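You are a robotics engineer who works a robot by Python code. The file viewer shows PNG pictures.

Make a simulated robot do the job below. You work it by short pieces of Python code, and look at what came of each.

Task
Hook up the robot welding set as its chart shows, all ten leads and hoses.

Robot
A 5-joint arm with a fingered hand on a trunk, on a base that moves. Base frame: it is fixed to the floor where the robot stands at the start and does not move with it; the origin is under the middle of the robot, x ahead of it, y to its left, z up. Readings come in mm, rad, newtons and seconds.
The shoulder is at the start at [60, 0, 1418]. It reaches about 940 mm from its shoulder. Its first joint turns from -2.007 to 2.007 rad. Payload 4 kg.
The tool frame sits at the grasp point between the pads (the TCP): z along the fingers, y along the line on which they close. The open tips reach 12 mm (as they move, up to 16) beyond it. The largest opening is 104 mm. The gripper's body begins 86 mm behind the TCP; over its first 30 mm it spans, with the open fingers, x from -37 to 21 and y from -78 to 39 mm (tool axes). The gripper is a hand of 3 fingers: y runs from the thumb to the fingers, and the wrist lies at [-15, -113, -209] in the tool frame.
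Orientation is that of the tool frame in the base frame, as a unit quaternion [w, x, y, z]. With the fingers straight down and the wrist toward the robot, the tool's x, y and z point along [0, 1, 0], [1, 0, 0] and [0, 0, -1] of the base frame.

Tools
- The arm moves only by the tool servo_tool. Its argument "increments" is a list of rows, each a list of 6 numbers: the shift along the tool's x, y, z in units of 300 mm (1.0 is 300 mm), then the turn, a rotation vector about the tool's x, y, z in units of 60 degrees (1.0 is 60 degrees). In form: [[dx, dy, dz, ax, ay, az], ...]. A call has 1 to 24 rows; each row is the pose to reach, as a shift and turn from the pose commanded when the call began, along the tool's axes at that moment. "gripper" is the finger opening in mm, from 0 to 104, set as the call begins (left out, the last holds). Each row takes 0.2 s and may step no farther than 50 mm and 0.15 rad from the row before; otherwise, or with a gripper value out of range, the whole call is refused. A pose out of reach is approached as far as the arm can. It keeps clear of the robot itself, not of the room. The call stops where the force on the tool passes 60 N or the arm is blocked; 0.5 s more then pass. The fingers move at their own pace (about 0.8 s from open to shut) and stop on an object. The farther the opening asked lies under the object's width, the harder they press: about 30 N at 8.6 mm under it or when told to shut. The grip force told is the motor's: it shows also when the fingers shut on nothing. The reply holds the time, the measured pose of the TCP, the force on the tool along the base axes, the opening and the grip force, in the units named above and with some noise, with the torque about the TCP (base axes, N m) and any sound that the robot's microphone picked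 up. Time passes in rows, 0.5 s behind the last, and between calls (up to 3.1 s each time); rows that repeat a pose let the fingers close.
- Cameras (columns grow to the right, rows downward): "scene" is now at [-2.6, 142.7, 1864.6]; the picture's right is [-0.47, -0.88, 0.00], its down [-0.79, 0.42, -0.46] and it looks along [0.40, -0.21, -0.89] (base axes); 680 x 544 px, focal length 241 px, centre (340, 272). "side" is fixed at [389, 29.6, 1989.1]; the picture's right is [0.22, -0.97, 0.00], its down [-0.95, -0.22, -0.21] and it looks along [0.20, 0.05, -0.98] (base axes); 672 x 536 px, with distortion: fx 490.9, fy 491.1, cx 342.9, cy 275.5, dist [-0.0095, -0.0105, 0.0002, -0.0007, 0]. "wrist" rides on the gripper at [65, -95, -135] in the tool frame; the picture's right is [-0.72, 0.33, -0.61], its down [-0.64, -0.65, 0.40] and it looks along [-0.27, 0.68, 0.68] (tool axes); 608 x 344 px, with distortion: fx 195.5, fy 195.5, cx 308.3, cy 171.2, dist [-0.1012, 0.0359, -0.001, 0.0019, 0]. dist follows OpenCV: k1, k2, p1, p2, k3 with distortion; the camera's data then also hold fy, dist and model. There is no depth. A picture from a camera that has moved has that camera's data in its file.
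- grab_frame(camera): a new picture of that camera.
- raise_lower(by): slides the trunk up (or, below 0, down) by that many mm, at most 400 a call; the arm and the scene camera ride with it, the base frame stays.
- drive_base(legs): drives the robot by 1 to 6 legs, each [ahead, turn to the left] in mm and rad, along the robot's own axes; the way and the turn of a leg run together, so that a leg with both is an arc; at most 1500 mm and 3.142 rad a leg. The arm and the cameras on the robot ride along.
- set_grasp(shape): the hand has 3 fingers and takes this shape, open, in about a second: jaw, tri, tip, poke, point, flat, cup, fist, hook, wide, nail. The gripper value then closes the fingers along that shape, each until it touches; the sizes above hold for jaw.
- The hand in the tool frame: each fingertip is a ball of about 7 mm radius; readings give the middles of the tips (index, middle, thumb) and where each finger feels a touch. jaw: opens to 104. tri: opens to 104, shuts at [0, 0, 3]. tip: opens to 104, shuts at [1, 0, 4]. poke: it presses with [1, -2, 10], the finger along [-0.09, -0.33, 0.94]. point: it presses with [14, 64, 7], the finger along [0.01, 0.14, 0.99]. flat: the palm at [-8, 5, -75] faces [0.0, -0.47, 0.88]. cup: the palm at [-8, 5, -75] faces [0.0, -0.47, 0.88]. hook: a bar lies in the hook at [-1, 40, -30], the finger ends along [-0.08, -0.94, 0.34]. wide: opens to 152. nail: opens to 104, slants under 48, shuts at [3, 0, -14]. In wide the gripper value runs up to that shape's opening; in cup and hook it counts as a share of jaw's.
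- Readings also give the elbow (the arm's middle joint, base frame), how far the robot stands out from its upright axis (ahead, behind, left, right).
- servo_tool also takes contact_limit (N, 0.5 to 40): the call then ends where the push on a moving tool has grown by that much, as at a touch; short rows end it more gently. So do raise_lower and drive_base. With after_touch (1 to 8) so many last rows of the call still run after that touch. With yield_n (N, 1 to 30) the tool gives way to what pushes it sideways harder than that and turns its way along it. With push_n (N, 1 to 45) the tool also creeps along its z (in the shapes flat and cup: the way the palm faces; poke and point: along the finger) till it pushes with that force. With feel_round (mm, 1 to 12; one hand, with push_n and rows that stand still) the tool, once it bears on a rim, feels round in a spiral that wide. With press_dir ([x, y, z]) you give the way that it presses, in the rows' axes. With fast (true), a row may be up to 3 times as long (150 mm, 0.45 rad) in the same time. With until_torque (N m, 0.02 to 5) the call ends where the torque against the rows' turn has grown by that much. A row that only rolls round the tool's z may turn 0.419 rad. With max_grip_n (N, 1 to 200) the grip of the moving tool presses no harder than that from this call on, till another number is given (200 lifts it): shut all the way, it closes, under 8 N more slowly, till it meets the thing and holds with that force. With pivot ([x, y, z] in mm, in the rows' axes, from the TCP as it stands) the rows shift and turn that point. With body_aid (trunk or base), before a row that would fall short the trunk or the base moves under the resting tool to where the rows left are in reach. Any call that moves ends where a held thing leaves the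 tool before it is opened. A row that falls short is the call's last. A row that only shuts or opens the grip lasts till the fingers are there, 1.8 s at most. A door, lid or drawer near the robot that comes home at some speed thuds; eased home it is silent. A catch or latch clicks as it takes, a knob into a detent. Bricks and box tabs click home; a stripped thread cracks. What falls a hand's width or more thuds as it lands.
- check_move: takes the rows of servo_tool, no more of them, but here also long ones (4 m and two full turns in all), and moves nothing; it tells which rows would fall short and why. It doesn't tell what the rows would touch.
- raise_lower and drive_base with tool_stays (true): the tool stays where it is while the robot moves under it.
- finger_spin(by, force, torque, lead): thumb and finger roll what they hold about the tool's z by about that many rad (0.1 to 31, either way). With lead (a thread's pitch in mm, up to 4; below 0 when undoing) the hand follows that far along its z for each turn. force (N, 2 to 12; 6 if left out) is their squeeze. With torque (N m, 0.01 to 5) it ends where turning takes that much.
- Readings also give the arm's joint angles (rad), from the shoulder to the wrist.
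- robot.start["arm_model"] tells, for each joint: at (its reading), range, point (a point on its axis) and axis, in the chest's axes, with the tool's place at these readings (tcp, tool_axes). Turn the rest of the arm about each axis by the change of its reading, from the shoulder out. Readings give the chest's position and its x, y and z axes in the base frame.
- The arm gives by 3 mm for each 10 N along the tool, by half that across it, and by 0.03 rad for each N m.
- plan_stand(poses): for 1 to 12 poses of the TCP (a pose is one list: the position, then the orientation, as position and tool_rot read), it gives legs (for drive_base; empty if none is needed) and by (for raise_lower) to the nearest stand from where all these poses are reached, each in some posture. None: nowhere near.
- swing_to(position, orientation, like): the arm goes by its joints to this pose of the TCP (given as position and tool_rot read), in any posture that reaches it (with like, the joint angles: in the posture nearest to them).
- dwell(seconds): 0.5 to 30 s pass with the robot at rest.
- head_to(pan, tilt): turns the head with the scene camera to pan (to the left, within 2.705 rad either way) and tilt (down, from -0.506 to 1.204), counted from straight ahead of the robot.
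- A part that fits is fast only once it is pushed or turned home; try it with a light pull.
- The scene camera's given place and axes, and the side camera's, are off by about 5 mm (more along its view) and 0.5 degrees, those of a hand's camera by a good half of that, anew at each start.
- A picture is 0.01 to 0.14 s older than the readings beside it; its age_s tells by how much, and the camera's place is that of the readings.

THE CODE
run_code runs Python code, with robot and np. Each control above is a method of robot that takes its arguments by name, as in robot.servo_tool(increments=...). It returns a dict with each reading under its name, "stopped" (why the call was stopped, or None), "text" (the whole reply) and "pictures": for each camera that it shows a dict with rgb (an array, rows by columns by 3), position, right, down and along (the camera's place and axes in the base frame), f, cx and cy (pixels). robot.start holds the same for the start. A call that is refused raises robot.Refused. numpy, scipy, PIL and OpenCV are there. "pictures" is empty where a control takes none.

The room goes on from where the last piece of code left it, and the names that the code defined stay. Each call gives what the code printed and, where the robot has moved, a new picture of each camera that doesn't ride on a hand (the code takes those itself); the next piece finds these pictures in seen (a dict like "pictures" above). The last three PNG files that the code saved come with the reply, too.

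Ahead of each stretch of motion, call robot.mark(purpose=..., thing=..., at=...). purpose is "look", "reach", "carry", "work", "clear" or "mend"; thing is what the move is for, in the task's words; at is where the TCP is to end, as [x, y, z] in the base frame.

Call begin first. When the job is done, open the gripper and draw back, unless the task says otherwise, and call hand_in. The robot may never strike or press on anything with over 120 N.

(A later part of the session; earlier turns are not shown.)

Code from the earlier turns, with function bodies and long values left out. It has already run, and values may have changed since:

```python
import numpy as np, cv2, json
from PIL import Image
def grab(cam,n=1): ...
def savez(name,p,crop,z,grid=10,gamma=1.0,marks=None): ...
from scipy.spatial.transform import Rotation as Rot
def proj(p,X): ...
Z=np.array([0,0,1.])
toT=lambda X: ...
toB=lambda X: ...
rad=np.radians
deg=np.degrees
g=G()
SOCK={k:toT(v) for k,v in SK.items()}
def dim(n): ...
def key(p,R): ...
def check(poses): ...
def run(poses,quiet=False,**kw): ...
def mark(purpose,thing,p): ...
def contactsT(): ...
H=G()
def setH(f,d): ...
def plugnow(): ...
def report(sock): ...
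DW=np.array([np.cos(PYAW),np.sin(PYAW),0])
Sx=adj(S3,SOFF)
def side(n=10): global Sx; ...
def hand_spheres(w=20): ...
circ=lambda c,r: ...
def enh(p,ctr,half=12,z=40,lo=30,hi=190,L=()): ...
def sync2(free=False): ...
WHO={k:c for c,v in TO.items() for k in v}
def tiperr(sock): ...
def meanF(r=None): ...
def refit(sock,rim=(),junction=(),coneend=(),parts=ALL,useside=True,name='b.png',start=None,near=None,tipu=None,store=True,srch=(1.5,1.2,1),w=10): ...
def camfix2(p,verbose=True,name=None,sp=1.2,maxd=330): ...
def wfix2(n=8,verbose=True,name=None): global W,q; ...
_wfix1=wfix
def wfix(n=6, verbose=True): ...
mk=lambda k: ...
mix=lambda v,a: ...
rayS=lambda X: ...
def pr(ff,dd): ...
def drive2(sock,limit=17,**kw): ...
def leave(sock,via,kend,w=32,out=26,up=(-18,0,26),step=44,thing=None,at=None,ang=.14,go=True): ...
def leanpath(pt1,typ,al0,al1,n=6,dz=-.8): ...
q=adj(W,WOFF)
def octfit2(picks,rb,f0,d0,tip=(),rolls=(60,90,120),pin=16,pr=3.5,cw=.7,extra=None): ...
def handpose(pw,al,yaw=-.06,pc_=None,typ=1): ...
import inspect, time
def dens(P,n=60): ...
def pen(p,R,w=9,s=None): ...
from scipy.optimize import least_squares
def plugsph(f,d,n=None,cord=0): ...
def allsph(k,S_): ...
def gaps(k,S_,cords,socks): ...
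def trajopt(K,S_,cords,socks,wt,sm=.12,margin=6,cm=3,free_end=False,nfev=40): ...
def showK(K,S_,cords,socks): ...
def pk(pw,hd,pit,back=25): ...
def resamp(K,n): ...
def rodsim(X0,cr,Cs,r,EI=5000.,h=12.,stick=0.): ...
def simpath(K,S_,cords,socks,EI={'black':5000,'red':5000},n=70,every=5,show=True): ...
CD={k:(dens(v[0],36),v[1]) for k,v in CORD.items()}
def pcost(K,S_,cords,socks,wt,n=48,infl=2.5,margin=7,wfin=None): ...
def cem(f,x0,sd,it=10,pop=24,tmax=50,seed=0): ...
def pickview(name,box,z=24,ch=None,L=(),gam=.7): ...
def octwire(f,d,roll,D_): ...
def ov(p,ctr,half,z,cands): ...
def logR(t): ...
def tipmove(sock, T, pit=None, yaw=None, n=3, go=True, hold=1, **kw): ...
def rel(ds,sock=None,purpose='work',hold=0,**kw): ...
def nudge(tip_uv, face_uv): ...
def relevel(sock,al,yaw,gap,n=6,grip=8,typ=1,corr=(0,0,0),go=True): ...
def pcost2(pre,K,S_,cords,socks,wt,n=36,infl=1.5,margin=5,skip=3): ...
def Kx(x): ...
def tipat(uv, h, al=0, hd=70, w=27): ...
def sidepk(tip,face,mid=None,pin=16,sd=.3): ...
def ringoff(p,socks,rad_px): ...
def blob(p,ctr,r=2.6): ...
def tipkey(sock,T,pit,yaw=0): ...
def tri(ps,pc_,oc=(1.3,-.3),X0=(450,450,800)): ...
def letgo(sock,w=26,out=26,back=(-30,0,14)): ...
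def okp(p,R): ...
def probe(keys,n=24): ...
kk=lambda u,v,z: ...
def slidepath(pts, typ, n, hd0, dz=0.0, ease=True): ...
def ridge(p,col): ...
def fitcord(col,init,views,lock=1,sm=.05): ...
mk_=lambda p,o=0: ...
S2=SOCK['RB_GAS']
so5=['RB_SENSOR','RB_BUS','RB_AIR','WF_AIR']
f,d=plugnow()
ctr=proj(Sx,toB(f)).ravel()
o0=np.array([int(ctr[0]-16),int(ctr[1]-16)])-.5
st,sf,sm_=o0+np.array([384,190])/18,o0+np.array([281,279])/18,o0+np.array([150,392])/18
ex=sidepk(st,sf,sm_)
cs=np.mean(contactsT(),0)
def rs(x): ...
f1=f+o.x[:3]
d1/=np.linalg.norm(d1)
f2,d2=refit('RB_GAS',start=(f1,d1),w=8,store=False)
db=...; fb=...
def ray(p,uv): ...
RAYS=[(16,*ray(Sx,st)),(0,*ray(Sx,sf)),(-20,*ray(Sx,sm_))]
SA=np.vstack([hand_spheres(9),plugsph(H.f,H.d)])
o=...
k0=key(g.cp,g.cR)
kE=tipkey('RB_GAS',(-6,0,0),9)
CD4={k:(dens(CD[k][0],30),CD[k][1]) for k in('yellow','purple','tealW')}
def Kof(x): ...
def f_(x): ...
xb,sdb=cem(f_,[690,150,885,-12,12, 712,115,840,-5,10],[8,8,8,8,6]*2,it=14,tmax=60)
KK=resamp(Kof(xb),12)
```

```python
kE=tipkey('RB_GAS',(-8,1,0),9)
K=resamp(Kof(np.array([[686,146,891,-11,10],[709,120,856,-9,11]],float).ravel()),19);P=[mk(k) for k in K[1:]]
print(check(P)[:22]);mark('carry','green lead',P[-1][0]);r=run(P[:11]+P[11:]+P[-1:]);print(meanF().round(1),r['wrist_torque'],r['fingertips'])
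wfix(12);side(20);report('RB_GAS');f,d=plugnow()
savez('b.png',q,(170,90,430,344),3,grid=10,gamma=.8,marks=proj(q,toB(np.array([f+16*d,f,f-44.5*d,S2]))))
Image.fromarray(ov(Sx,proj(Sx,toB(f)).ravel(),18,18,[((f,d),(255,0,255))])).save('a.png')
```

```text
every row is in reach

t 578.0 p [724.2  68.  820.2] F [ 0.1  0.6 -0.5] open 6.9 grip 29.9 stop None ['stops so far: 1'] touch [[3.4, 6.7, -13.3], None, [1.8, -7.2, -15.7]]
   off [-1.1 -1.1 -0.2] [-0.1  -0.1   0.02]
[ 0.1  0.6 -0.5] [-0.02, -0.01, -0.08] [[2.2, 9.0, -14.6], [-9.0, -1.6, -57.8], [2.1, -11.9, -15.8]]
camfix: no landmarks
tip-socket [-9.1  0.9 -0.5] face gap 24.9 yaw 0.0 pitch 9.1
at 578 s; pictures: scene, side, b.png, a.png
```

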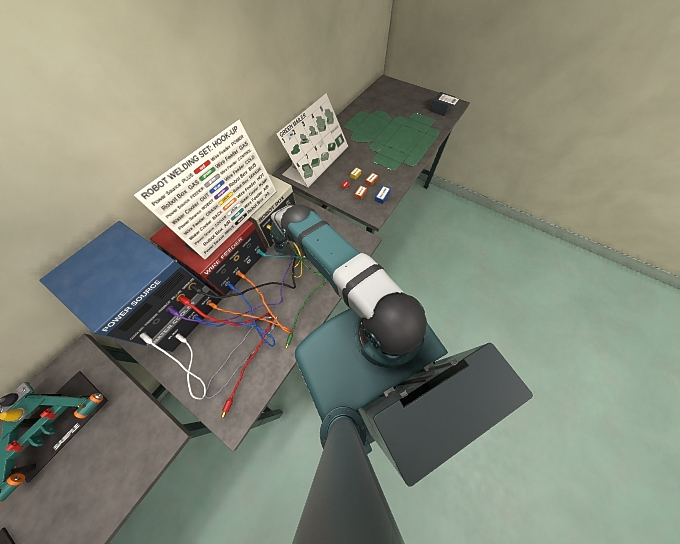

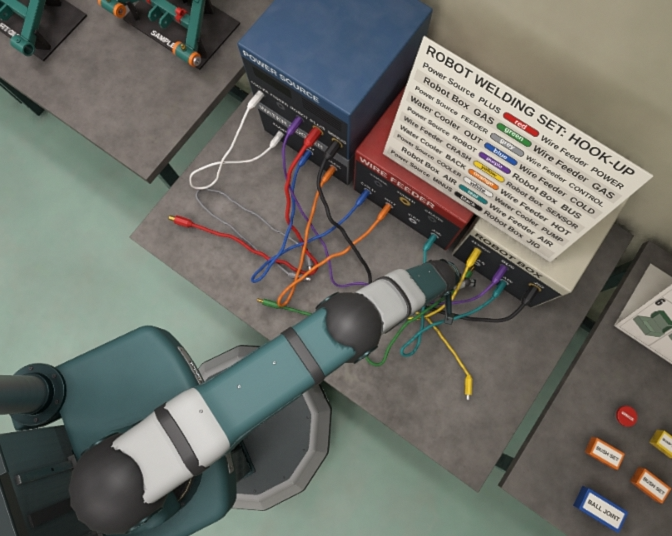

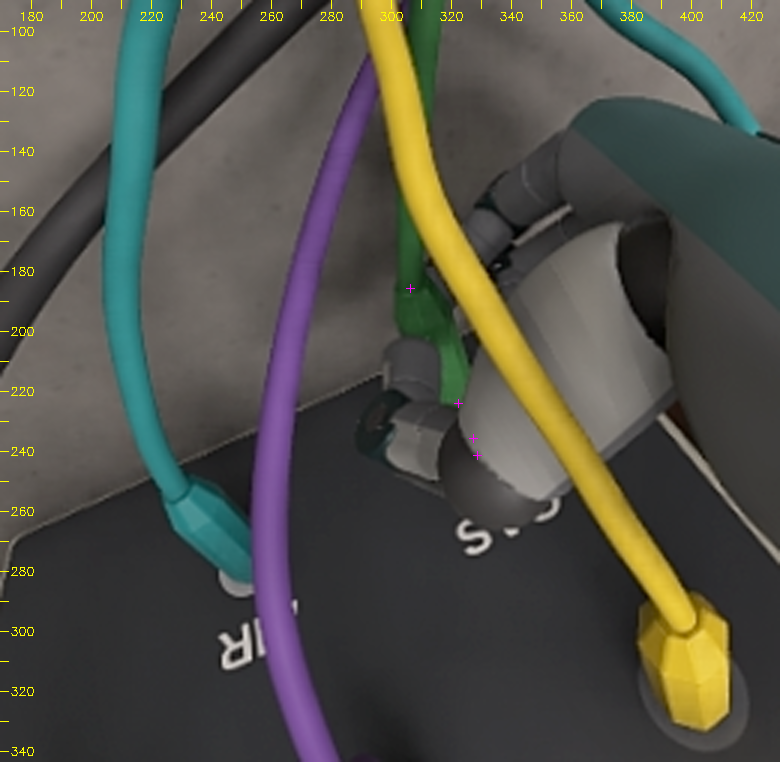

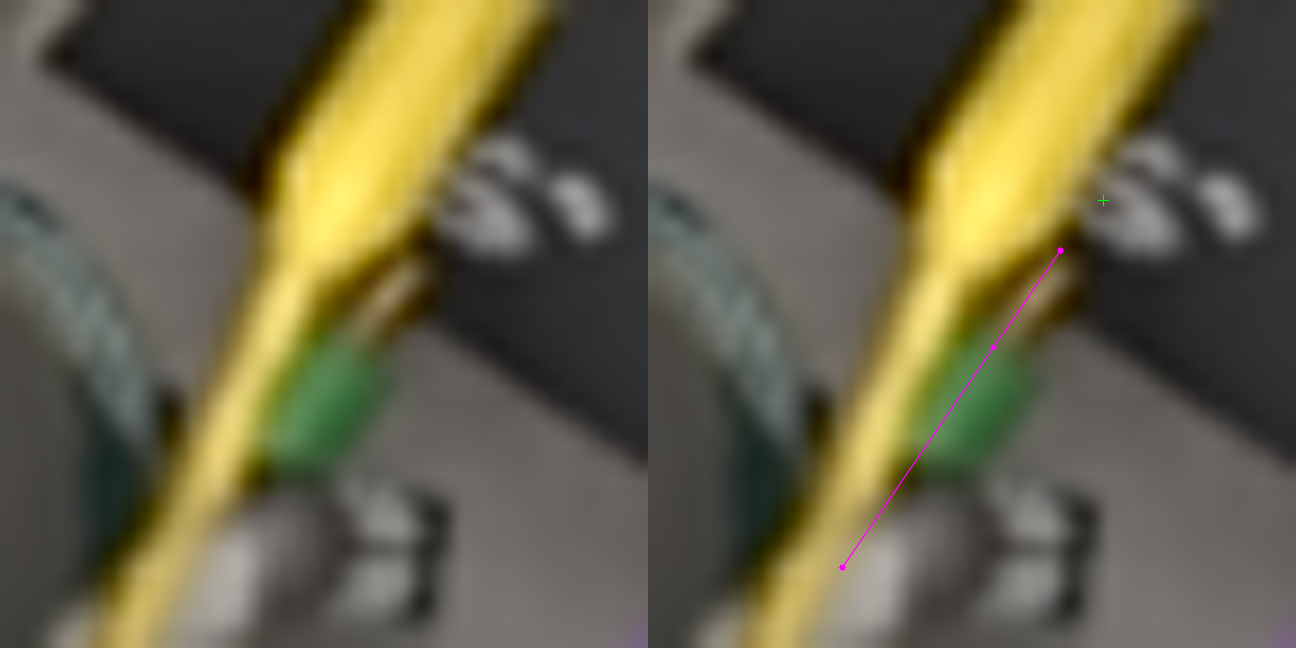

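```python
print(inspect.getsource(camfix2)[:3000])
wfix2(16,True,'c.png');report('RB_GAS')
L=[circ(SOCK[k],dim(WHO[k])['ring']) for k in('RB_SENSOR','RB_AIR')]+[np.array([SOCK[k],SOCK[k]-44.5*DW]) for k in('RB_SENSOR','RB_AIR')]+[circ(SOCK['RB_SENSOR']-44.5*DW,3.7),circ(SOCK['RB_AIR']-44.5*DW,4)]
pickview('a.png',(370,278,430,344),12,L=L);pickview('b.png',(215,240,275,310),12,L=L)
```

```text
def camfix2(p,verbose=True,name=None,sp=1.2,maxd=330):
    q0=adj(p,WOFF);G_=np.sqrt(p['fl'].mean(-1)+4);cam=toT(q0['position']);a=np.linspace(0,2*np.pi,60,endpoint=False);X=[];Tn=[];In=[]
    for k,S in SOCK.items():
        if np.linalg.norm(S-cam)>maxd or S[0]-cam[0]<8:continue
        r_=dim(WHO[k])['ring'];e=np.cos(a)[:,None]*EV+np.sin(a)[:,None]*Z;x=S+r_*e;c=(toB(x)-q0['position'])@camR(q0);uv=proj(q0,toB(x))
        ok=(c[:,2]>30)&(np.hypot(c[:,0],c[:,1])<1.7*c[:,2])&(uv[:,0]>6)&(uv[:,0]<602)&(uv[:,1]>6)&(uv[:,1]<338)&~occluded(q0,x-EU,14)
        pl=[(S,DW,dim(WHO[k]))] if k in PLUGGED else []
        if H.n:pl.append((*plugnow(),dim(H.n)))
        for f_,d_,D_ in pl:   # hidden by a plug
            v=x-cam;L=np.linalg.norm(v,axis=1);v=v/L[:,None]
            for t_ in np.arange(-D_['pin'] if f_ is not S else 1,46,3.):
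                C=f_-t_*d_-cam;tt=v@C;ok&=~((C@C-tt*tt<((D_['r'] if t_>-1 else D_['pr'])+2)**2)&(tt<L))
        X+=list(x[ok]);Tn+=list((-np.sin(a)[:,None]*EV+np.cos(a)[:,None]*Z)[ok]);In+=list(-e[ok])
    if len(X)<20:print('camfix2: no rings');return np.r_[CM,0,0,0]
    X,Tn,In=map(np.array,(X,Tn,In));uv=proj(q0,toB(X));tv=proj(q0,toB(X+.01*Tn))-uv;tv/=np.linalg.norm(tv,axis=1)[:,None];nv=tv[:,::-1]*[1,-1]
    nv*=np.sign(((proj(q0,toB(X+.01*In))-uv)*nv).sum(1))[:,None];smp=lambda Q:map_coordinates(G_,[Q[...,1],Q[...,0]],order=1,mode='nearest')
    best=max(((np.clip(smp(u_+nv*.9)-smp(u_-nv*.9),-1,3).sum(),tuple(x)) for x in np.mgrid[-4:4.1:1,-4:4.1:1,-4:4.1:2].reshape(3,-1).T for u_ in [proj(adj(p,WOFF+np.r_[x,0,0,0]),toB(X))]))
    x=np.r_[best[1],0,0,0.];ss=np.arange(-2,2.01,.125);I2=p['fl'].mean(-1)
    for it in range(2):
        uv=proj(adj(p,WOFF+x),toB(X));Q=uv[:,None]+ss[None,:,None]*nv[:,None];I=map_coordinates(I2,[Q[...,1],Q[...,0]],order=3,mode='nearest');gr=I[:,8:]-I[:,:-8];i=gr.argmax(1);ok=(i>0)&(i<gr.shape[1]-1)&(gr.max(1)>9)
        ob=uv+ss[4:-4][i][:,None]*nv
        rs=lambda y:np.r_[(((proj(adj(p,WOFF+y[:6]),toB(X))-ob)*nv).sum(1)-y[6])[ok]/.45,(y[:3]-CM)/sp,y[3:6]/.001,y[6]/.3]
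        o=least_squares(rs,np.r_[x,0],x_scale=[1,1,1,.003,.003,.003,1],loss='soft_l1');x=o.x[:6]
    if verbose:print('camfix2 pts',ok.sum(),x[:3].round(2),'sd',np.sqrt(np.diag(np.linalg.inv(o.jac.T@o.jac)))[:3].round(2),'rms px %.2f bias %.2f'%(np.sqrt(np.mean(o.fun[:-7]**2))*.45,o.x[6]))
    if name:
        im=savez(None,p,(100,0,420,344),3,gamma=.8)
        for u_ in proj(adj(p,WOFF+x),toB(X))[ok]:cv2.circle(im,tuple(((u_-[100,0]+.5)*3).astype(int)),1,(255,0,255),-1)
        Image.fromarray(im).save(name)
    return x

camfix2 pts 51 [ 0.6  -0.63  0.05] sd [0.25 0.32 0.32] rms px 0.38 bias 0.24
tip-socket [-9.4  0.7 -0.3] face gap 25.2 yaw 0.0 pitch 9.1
at 578 s; pictures: c.png, a.png, b.png
```

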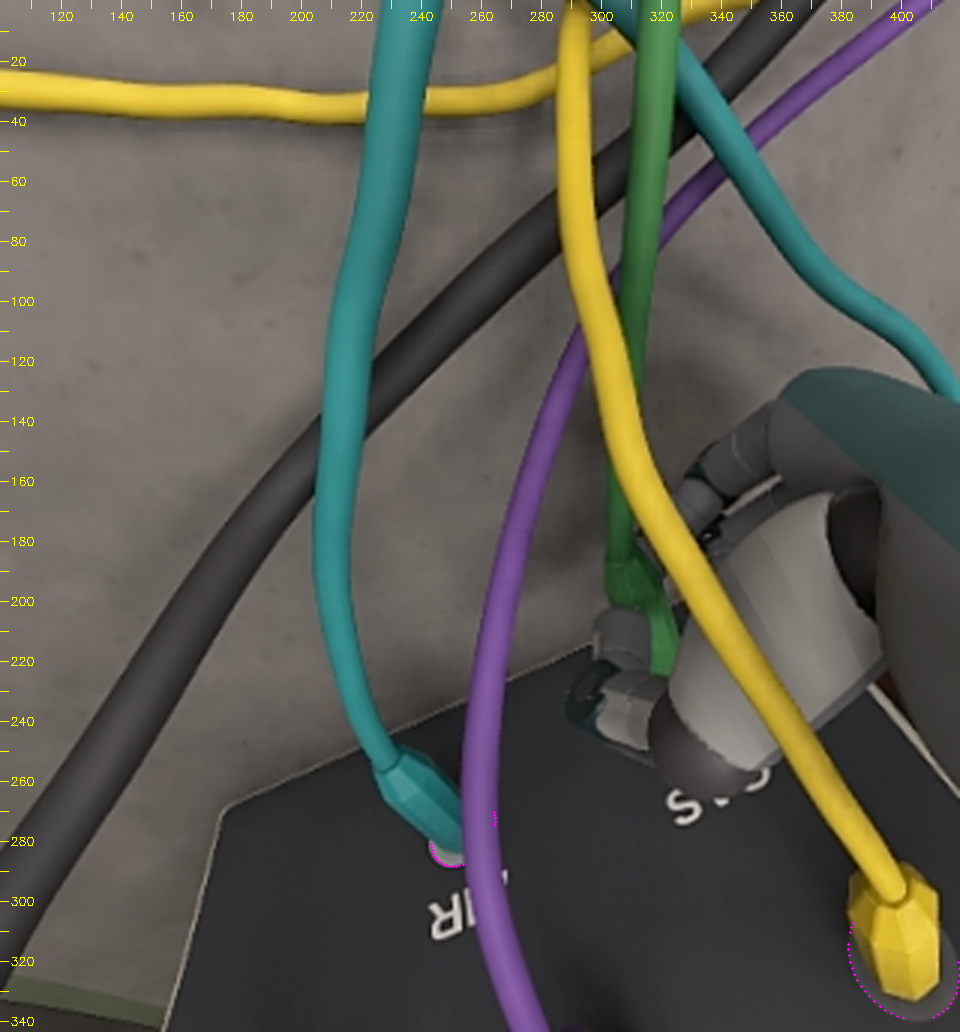

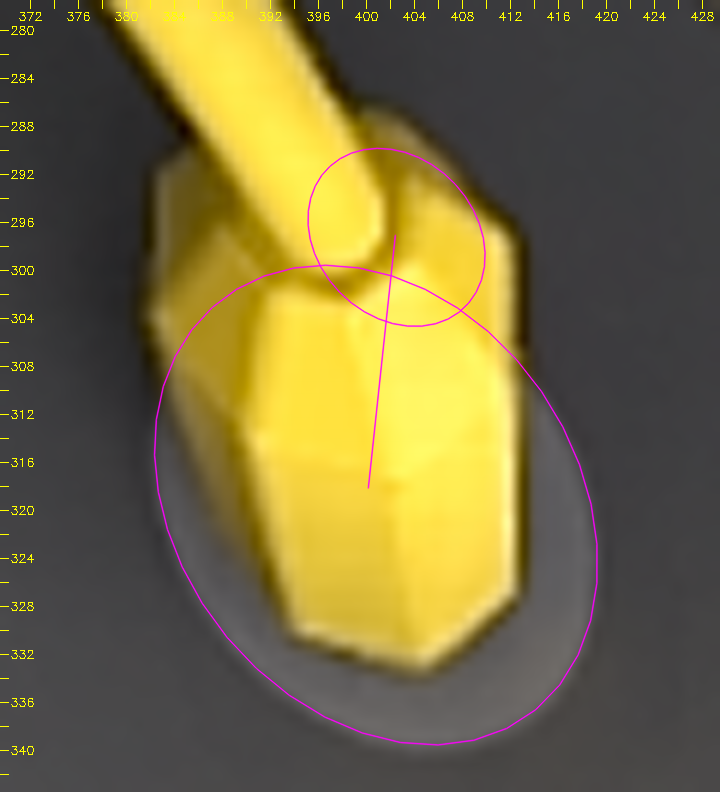

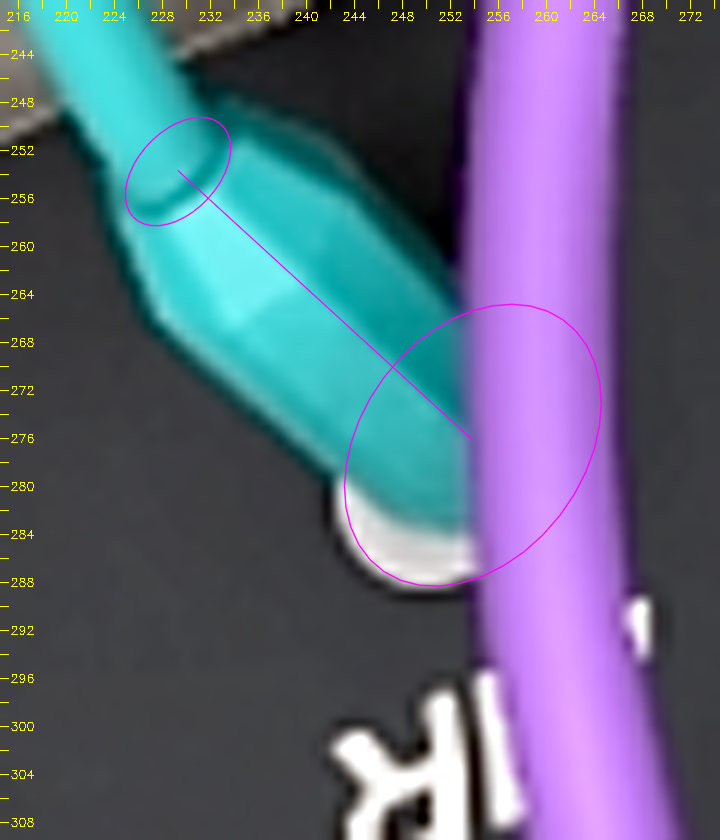

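```python
side(40);f,d=plugnow();pickview('a.png',(292,174,334,230),16,gam=.9)
ctr=proj(Sx,toB(f+6*d)).ravel();o0=np.array([int(ctr[0]-10),int(ctr[1]-10)])-.5
Image.fromarray(np.hstack([enh(Sx,ctr,10,34,lo=15,hi=200),enh(Sx,ctr,10,34,lo=15,hi=200,L=[np.array([f-30*d,f+16*d]),circ(S2,3.5),circ(S2,11.3),circ(f,7.3),circ(f+16*d,3.5)])])).save('b.png')
print(ringoff(Sx,['RB_GAS'],1.5))
```

```text
[[-0.7 -0.3]]
at 578 s; pictures: a.png, b.png
```

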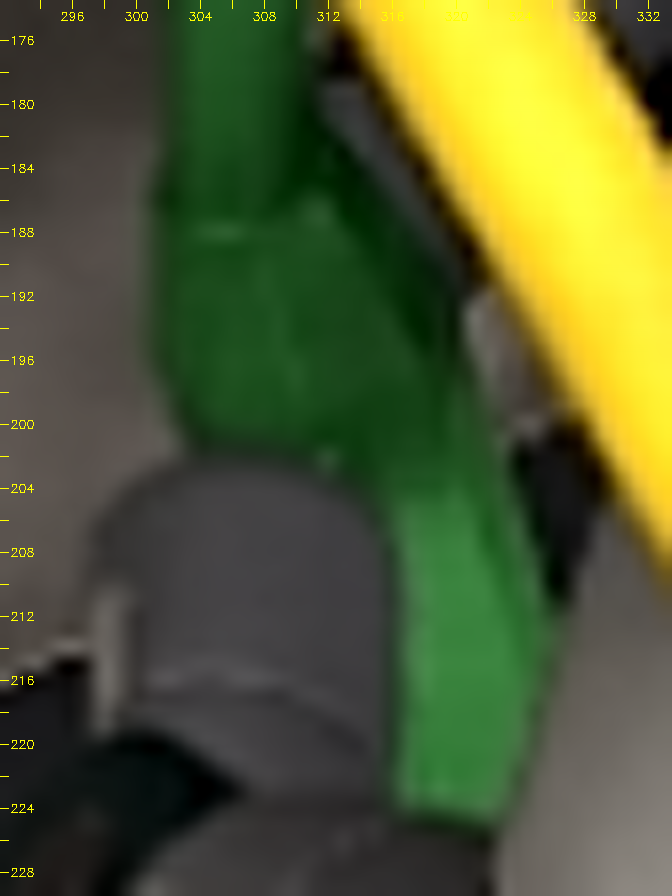

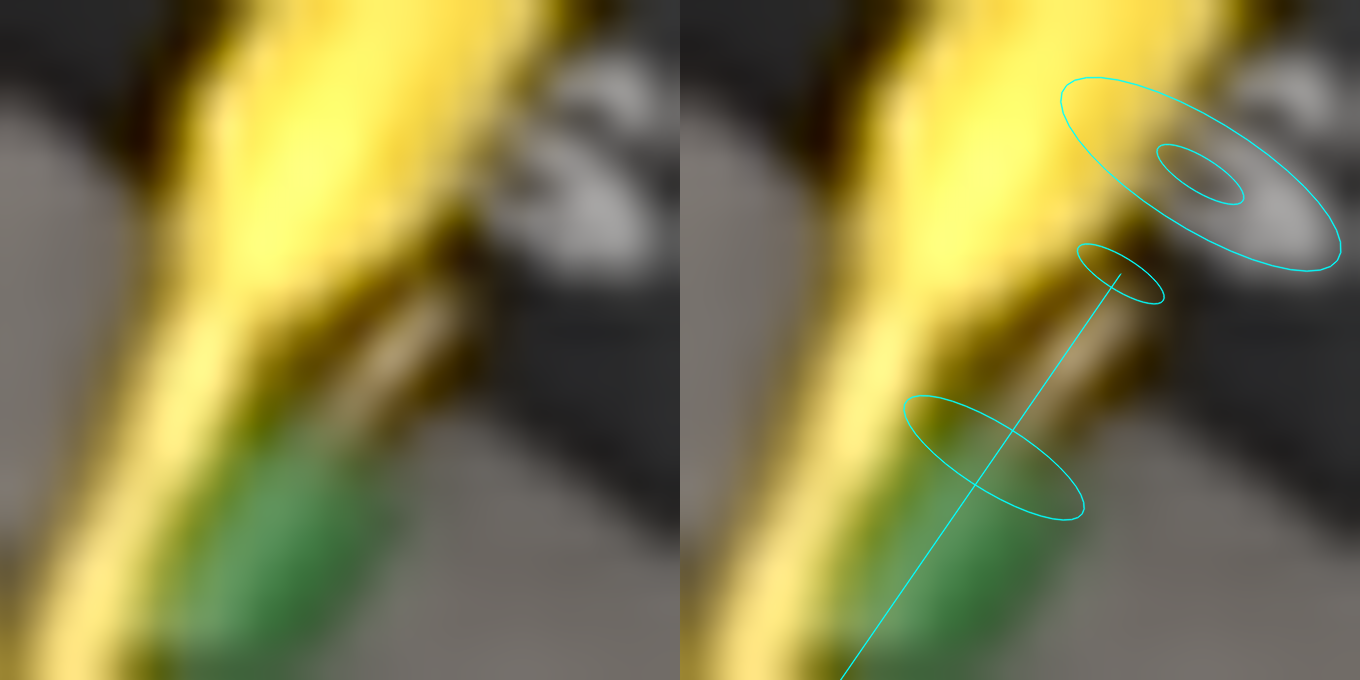

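```python
st,sf,sm_=o0+np.array([452,283])/34,o0+np.array([322,455])/34,o0+np.array([225,600])/34
ex=sidepk(st,sf,sm_)
pk_=[(0,36,(312.2,198.7)),(1,36,(317.7,196.0)),(1,None,(321.3,205.3)),(1,None,(324.2,214)),(2,None,(323.6,202)),(2,None,(326.2,210))]
ex2=lambda ff,dd:list(ex(ff,dd))+list((proj(q,toB(ff-44.5*dd)).ravel()-(307.0,184.5))/1.)
fa,da=octfit2(pk_,7.6,f,d,rolls=range(0,360,40),extra=ex2);print((fa+16*da-S2).round(1),(f+16*d-S2).round(1))
# the same shift read as a pure pivot about the pinch line
cs=contactsT();ax=(cs[0]-cs[1])/np.linalg.norm(cs[0]-cs[1]);m=np.mean(cs,0)
for a in(-8,-4,0,4,8):
    Rr=Rot.from_rotvec(ax*rad(a)).as_matrix();ff=m+Rr@(f-m);dd=Rr@d;print(a,(proj(q,toB(ff-44.5*dd))-proj(q,toB(f-44.5*d))).round(1),(ff+16*dd-S2).round(1),np.round(ex(ff,dd),1),deg(np.arcsin((g.R.T@dd)[2])).round(1))
```

```text
cost 6.7 roll 79 sd [0.6 0.3 1.7 0.7 2.8 2.3] res [-1.   0.7  0.3 -1.1  0.  -0.4  0.8  0.5  0.  -2.7 -0.6  0.   0.2  0.3 -0.1 -0.7  0.7  0.8]
  in hand [-23.4  -3.6  -2.7] [-0.874 -0.149  0.462] alpha 27.5
[-9.4 -0.3  0.7] [-9.4  0.7 -0.3]
-8 [-2.5  0.4] [-10.4   6.1   2.4] [-8.7 -5.3  0.5 -0.1 -3.5] 18.8
-4 [-1.3  0.2] [-9.8  3.4  1.1] [-5.1 -2.9  0.2 -0.3 -2.2] 22.7
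0 [0. 0.] [-9.4  0.7 -0.3] [-1.5 -0.6  0.1 -0.3 -0.8] 26.5
4 [ 1.3 -0.1] [-9.2 -2.  -1.7] [ 2.2  1.9 -0.  -0.4  0.6] 30.3
8 [ 2.7 -0.2] [-9.2 -4.8 -3.1] [ 5.9  4.3 -0.1 -0.3  2. ] 34.1
at 578 s; pictures: none, as the robot has not moved
```

```python
Rr=Rot.from_rotvec(ax*rad(1.7)).as_matrix();ff=(m+Rr@(f-m))*.65+fa*.35;dd=(Rr@d)*.65+da*.35;setH(ff,dd/np.linalg.norm(dd));report('RB_GAS')
_wfix_old=wfix
def wfix(n=6,verbose=True):return wfix2(max(n,8),verbose) if g.p[0]>680 else _wfix1(n,verbose)
e=tiperr('RB_GAS');r=rel([(3,-e[1],-e[2]),(6,-e[1],-e[2]),(8,-e[1],-e[2]),(9.5,-e[1],-e[2]),(11,-e[1],-e[2]),(12.3,-e[1],-e[2]),(13.5,-e[1],-e[2])],'RB_GAS',contact_limit=4)
def sview(sock,name='b.png',half=10):
    side(24);f,d=plugnow();D_=dim(H.n);S=SOCK[sock];ctr=proj(Sx,toB(f+4*d)).ravel()
    Image.fromarray(np.hstack([enh(Sx,ctr,half,340//half,lo=15,hi=200),enh(Sx,ctr,half,340//half,lo=15,hi=200,L=[np.array([f-30*d,f+D_['pin']*d]),circ(S,D_['pr']),circ(S,D_['ring']),circ(f,D_['rb'])])])).save(name)
sview('RB_GAS');pickview('a.png',(292,174,334,230),16,gam=.9)
```

```text
tip-socket [-9.3 -0.4 -0.3] face gap 25.1 yaw -1.7 pitch 8.8
t 579.9 p [732.9  67.4 820.8] F [-0.5  0.8  0.2] open 6.9 grip 30.1 stop stopped in row 7: the force on the tool changed by as much as was asked; the commanded pose now lies on the row's line, as far along as the tool got ['stops so far: 1'] touch [[3.4, 6.9, -13.3], None, [2.4, -6.3, -15.5]]
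tip-socket [ 0.9  0.1 -0.3] face gap 14.9 yaw -1.2 pitch 8.9
  F [-0.5  0.8  0.2] [ 0.01  0.   -0.01] defl [ 0.1 -0.6 -0.8] [] [[2.2, 10.3, -14.0], [-9.0, -1.6, -57.8], [2.1, -11.9, -15.8]]
at 580 s; pictures: scene, side, b.png, a.png
```

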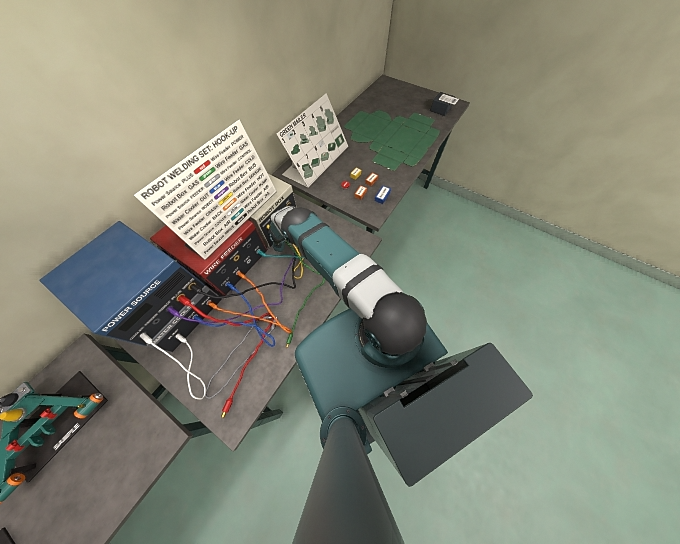

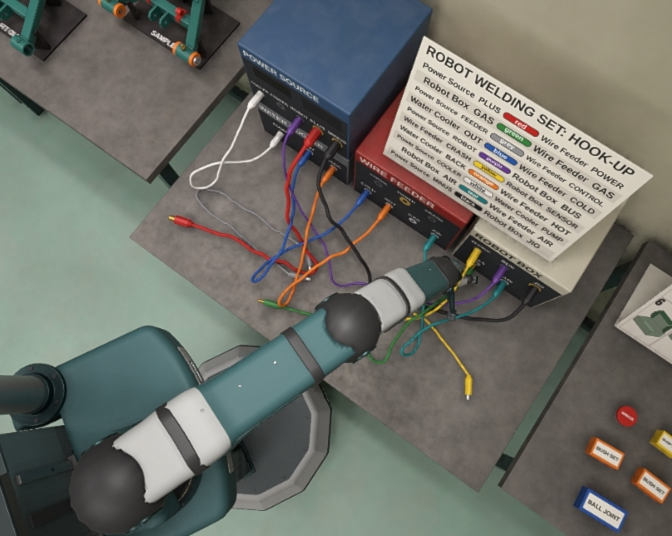

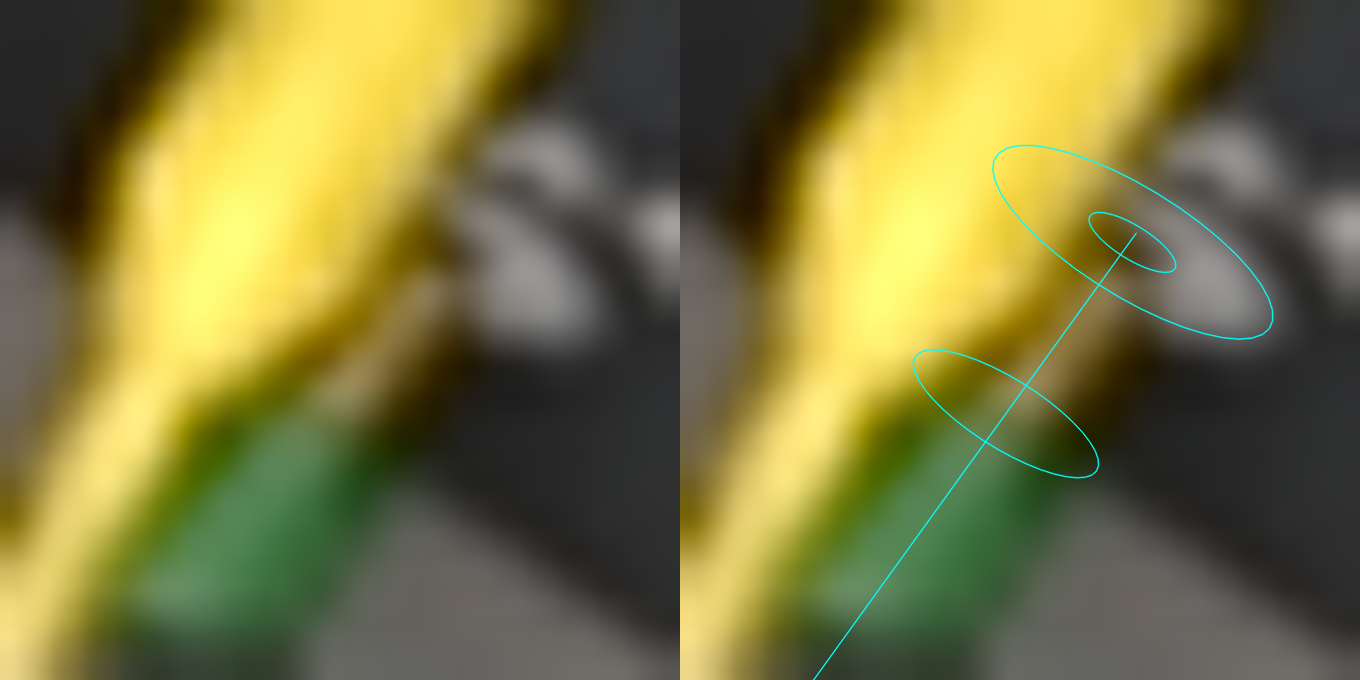

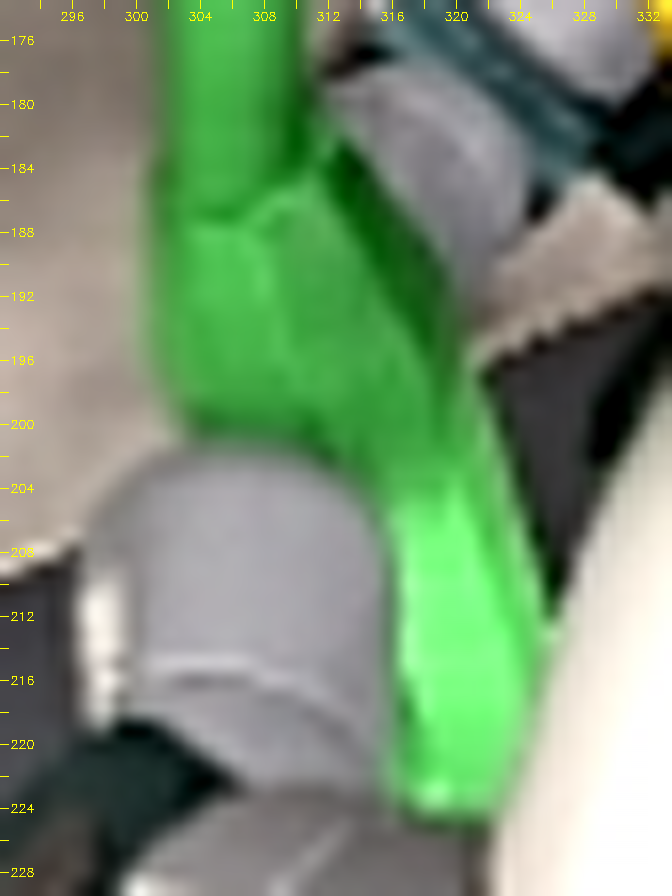

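```python
r=rel([(-.8,0,.7),(-.5,0,1.3),(1.2,0,1.3),(2.6,0,1.4),(3.8,0,1.5)],'RB_GAS',hold=1)
sview('RB_GAS');pickview('a.png',(292,174,334,230),16,gam=.9)
```

```text
t 581.7 p [734.   68.2 820.5] F [-8.6 -0.1 -0.8] open 7.1 grip 29.7 stop None ['stops so far: 1'] touch [[2.5, 7.8, -13.3], None, [3.0, -6.9, -16.3]]
   off [-4.  -1.4 -1.7] [ 0.03  0.01 -0.05]
tip-socket [1.7 0.6 0.1] face gap 14.1 yaw -1.3 pitch 8.7
  F [-8.6 -0.1 -0.8] [-0.04 -0.03  0.06] defl [-3.   0.  -1.8] [] [[3.3, 8.8, -13.7], [-9.0, -1.6, -57.8], [3.2, -11.6, -16.7]]
at 582 s; pictures: scene, side, b.png, a.png
```

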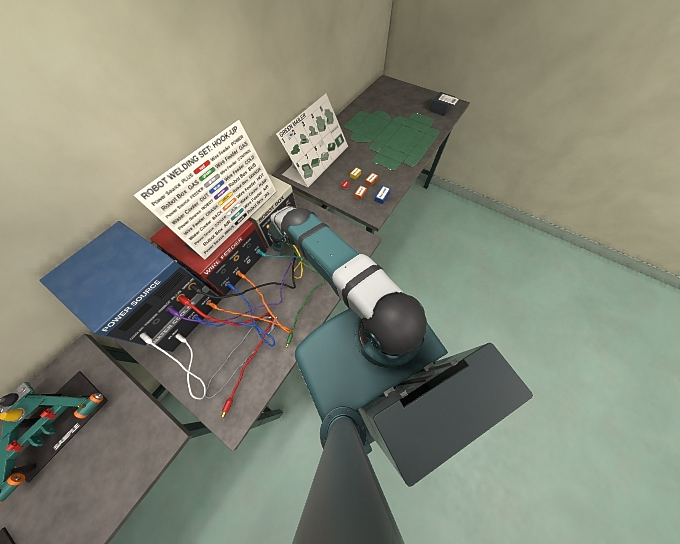

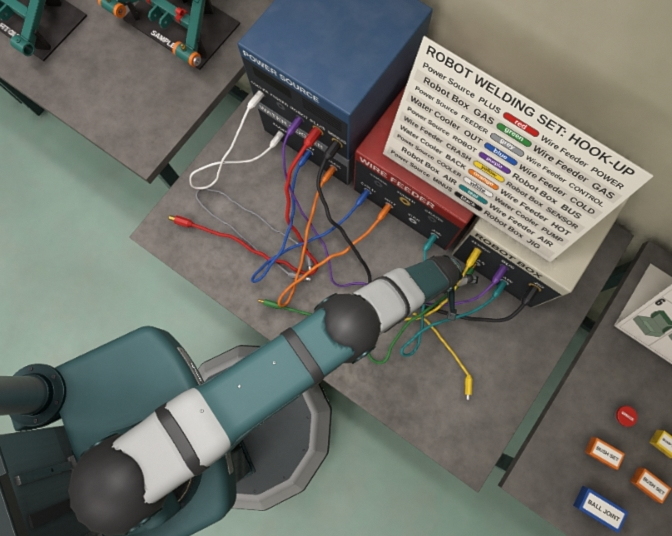

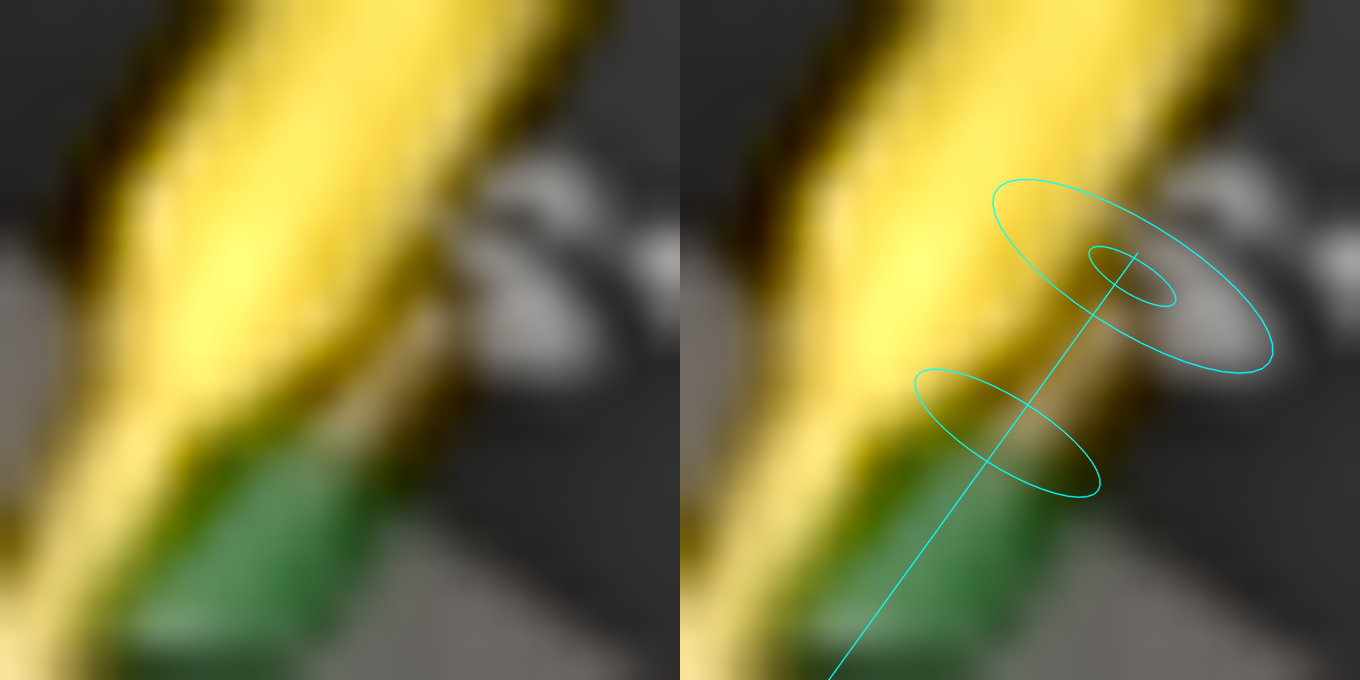

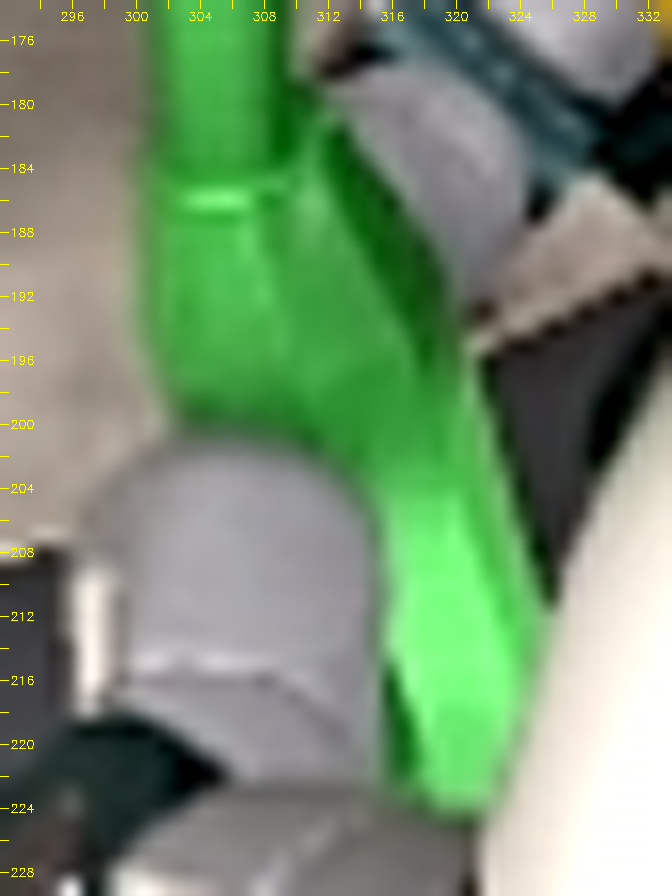

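```python
print('first side ray now',(g.R@RAYS[0][2]).round(2))
cam=toT(q['position']);f,d=plugnow();t=f+16*d;print('wrist LOS',((t-cam)/np.linalg.norm(t-cam)).round(2))
pickview('a.png',(296,176,332,228),20,gam=1.,ch=(0,1,0))
sc_=grab('scene',30);Image.fromarray(ov(sc_,proj(sc_,toB(f)).ravel(),14,22,[((f,d),(255,0,255))])).save('b.png')
```

```text
first side ray now [ 0.2  -0.11 -0.97]
wrist LOS [ 0.83  0.04 -0.56]
at 582 s; pictures: a.png, b.png
```

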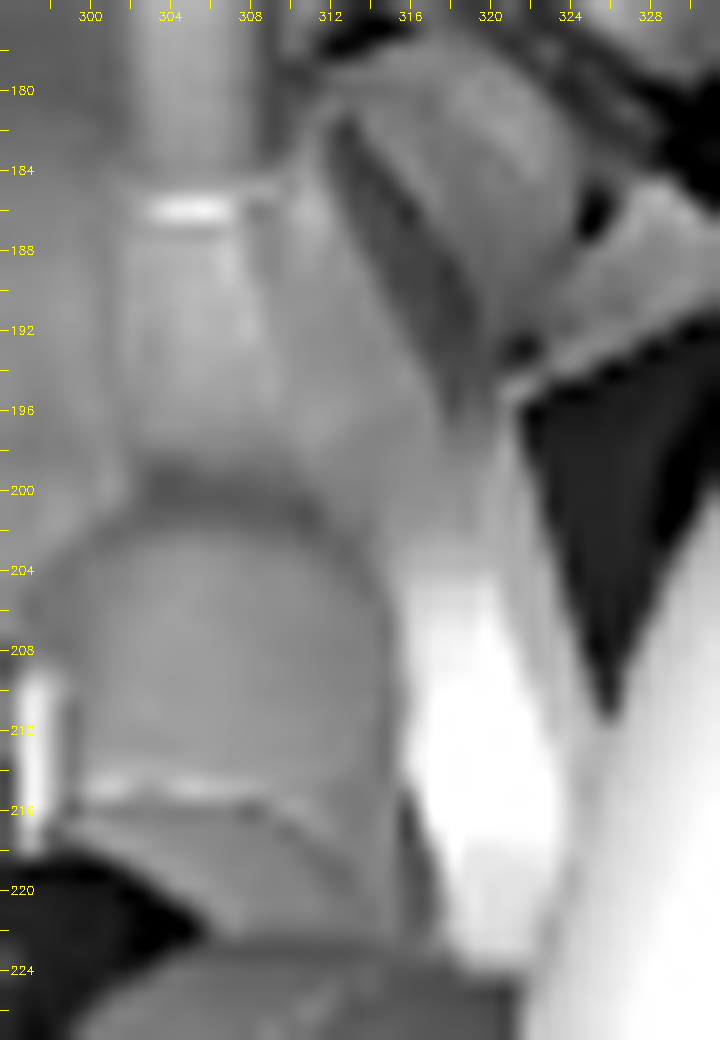

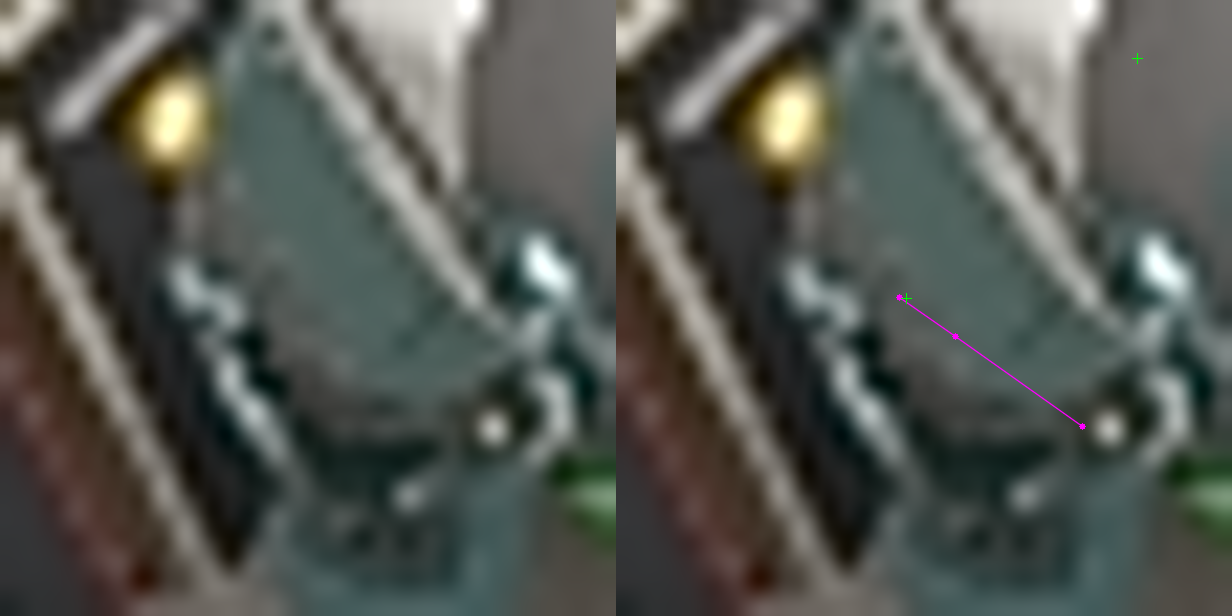

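```python
r0=robot.grab_frame(camera='wrist');print(r0['text'][:600]);print([k for k in r0])
```

```text
taken
['stopped', 'text', 'taken', 'pictures']
at 582 s; pictures: none, as the robot has not moved
```

```python
r=rel([(-2.5,0,0),(-4.6,-.2,1.2),(-4.6,-.4,2.5),(-3,-.4,2.5),(-1.5,-.4,2.6),(-.2,-.4,2.7)],'RB_GAS',hold=1)
sview('RB_GAS');pickview('a.png',(292,174,334,230),16,gam=.9)
```

```text
t 583.3 p [737.1  67.8 824.6] F [-1.3  0.5  1.2] open 6.9 grip 29.7 stop None ['stops so far: 1'] touch [[2.8, 6.8, -13.8], None, [3.2, -7.8, -16.3]]
   off [-0.6 -1.4 -0.3] [-0.05 -0.22 -0.04]
tip-socket [4.6 0.1 4.3] face gap 11.2 yaw -1.3 pitch 8.9
  F [-1.3  0.5  1.2] [-0.01 -0.02  0.  ] defl [ 0.2 -0.1 -0.4] [] [[2.3, 9.9, -14.6], [-9.0, -1.6, -57.8], [2.6, -11.7, -15.8]]
at 583 s; pictures: scene, side, b.png, a.png
```

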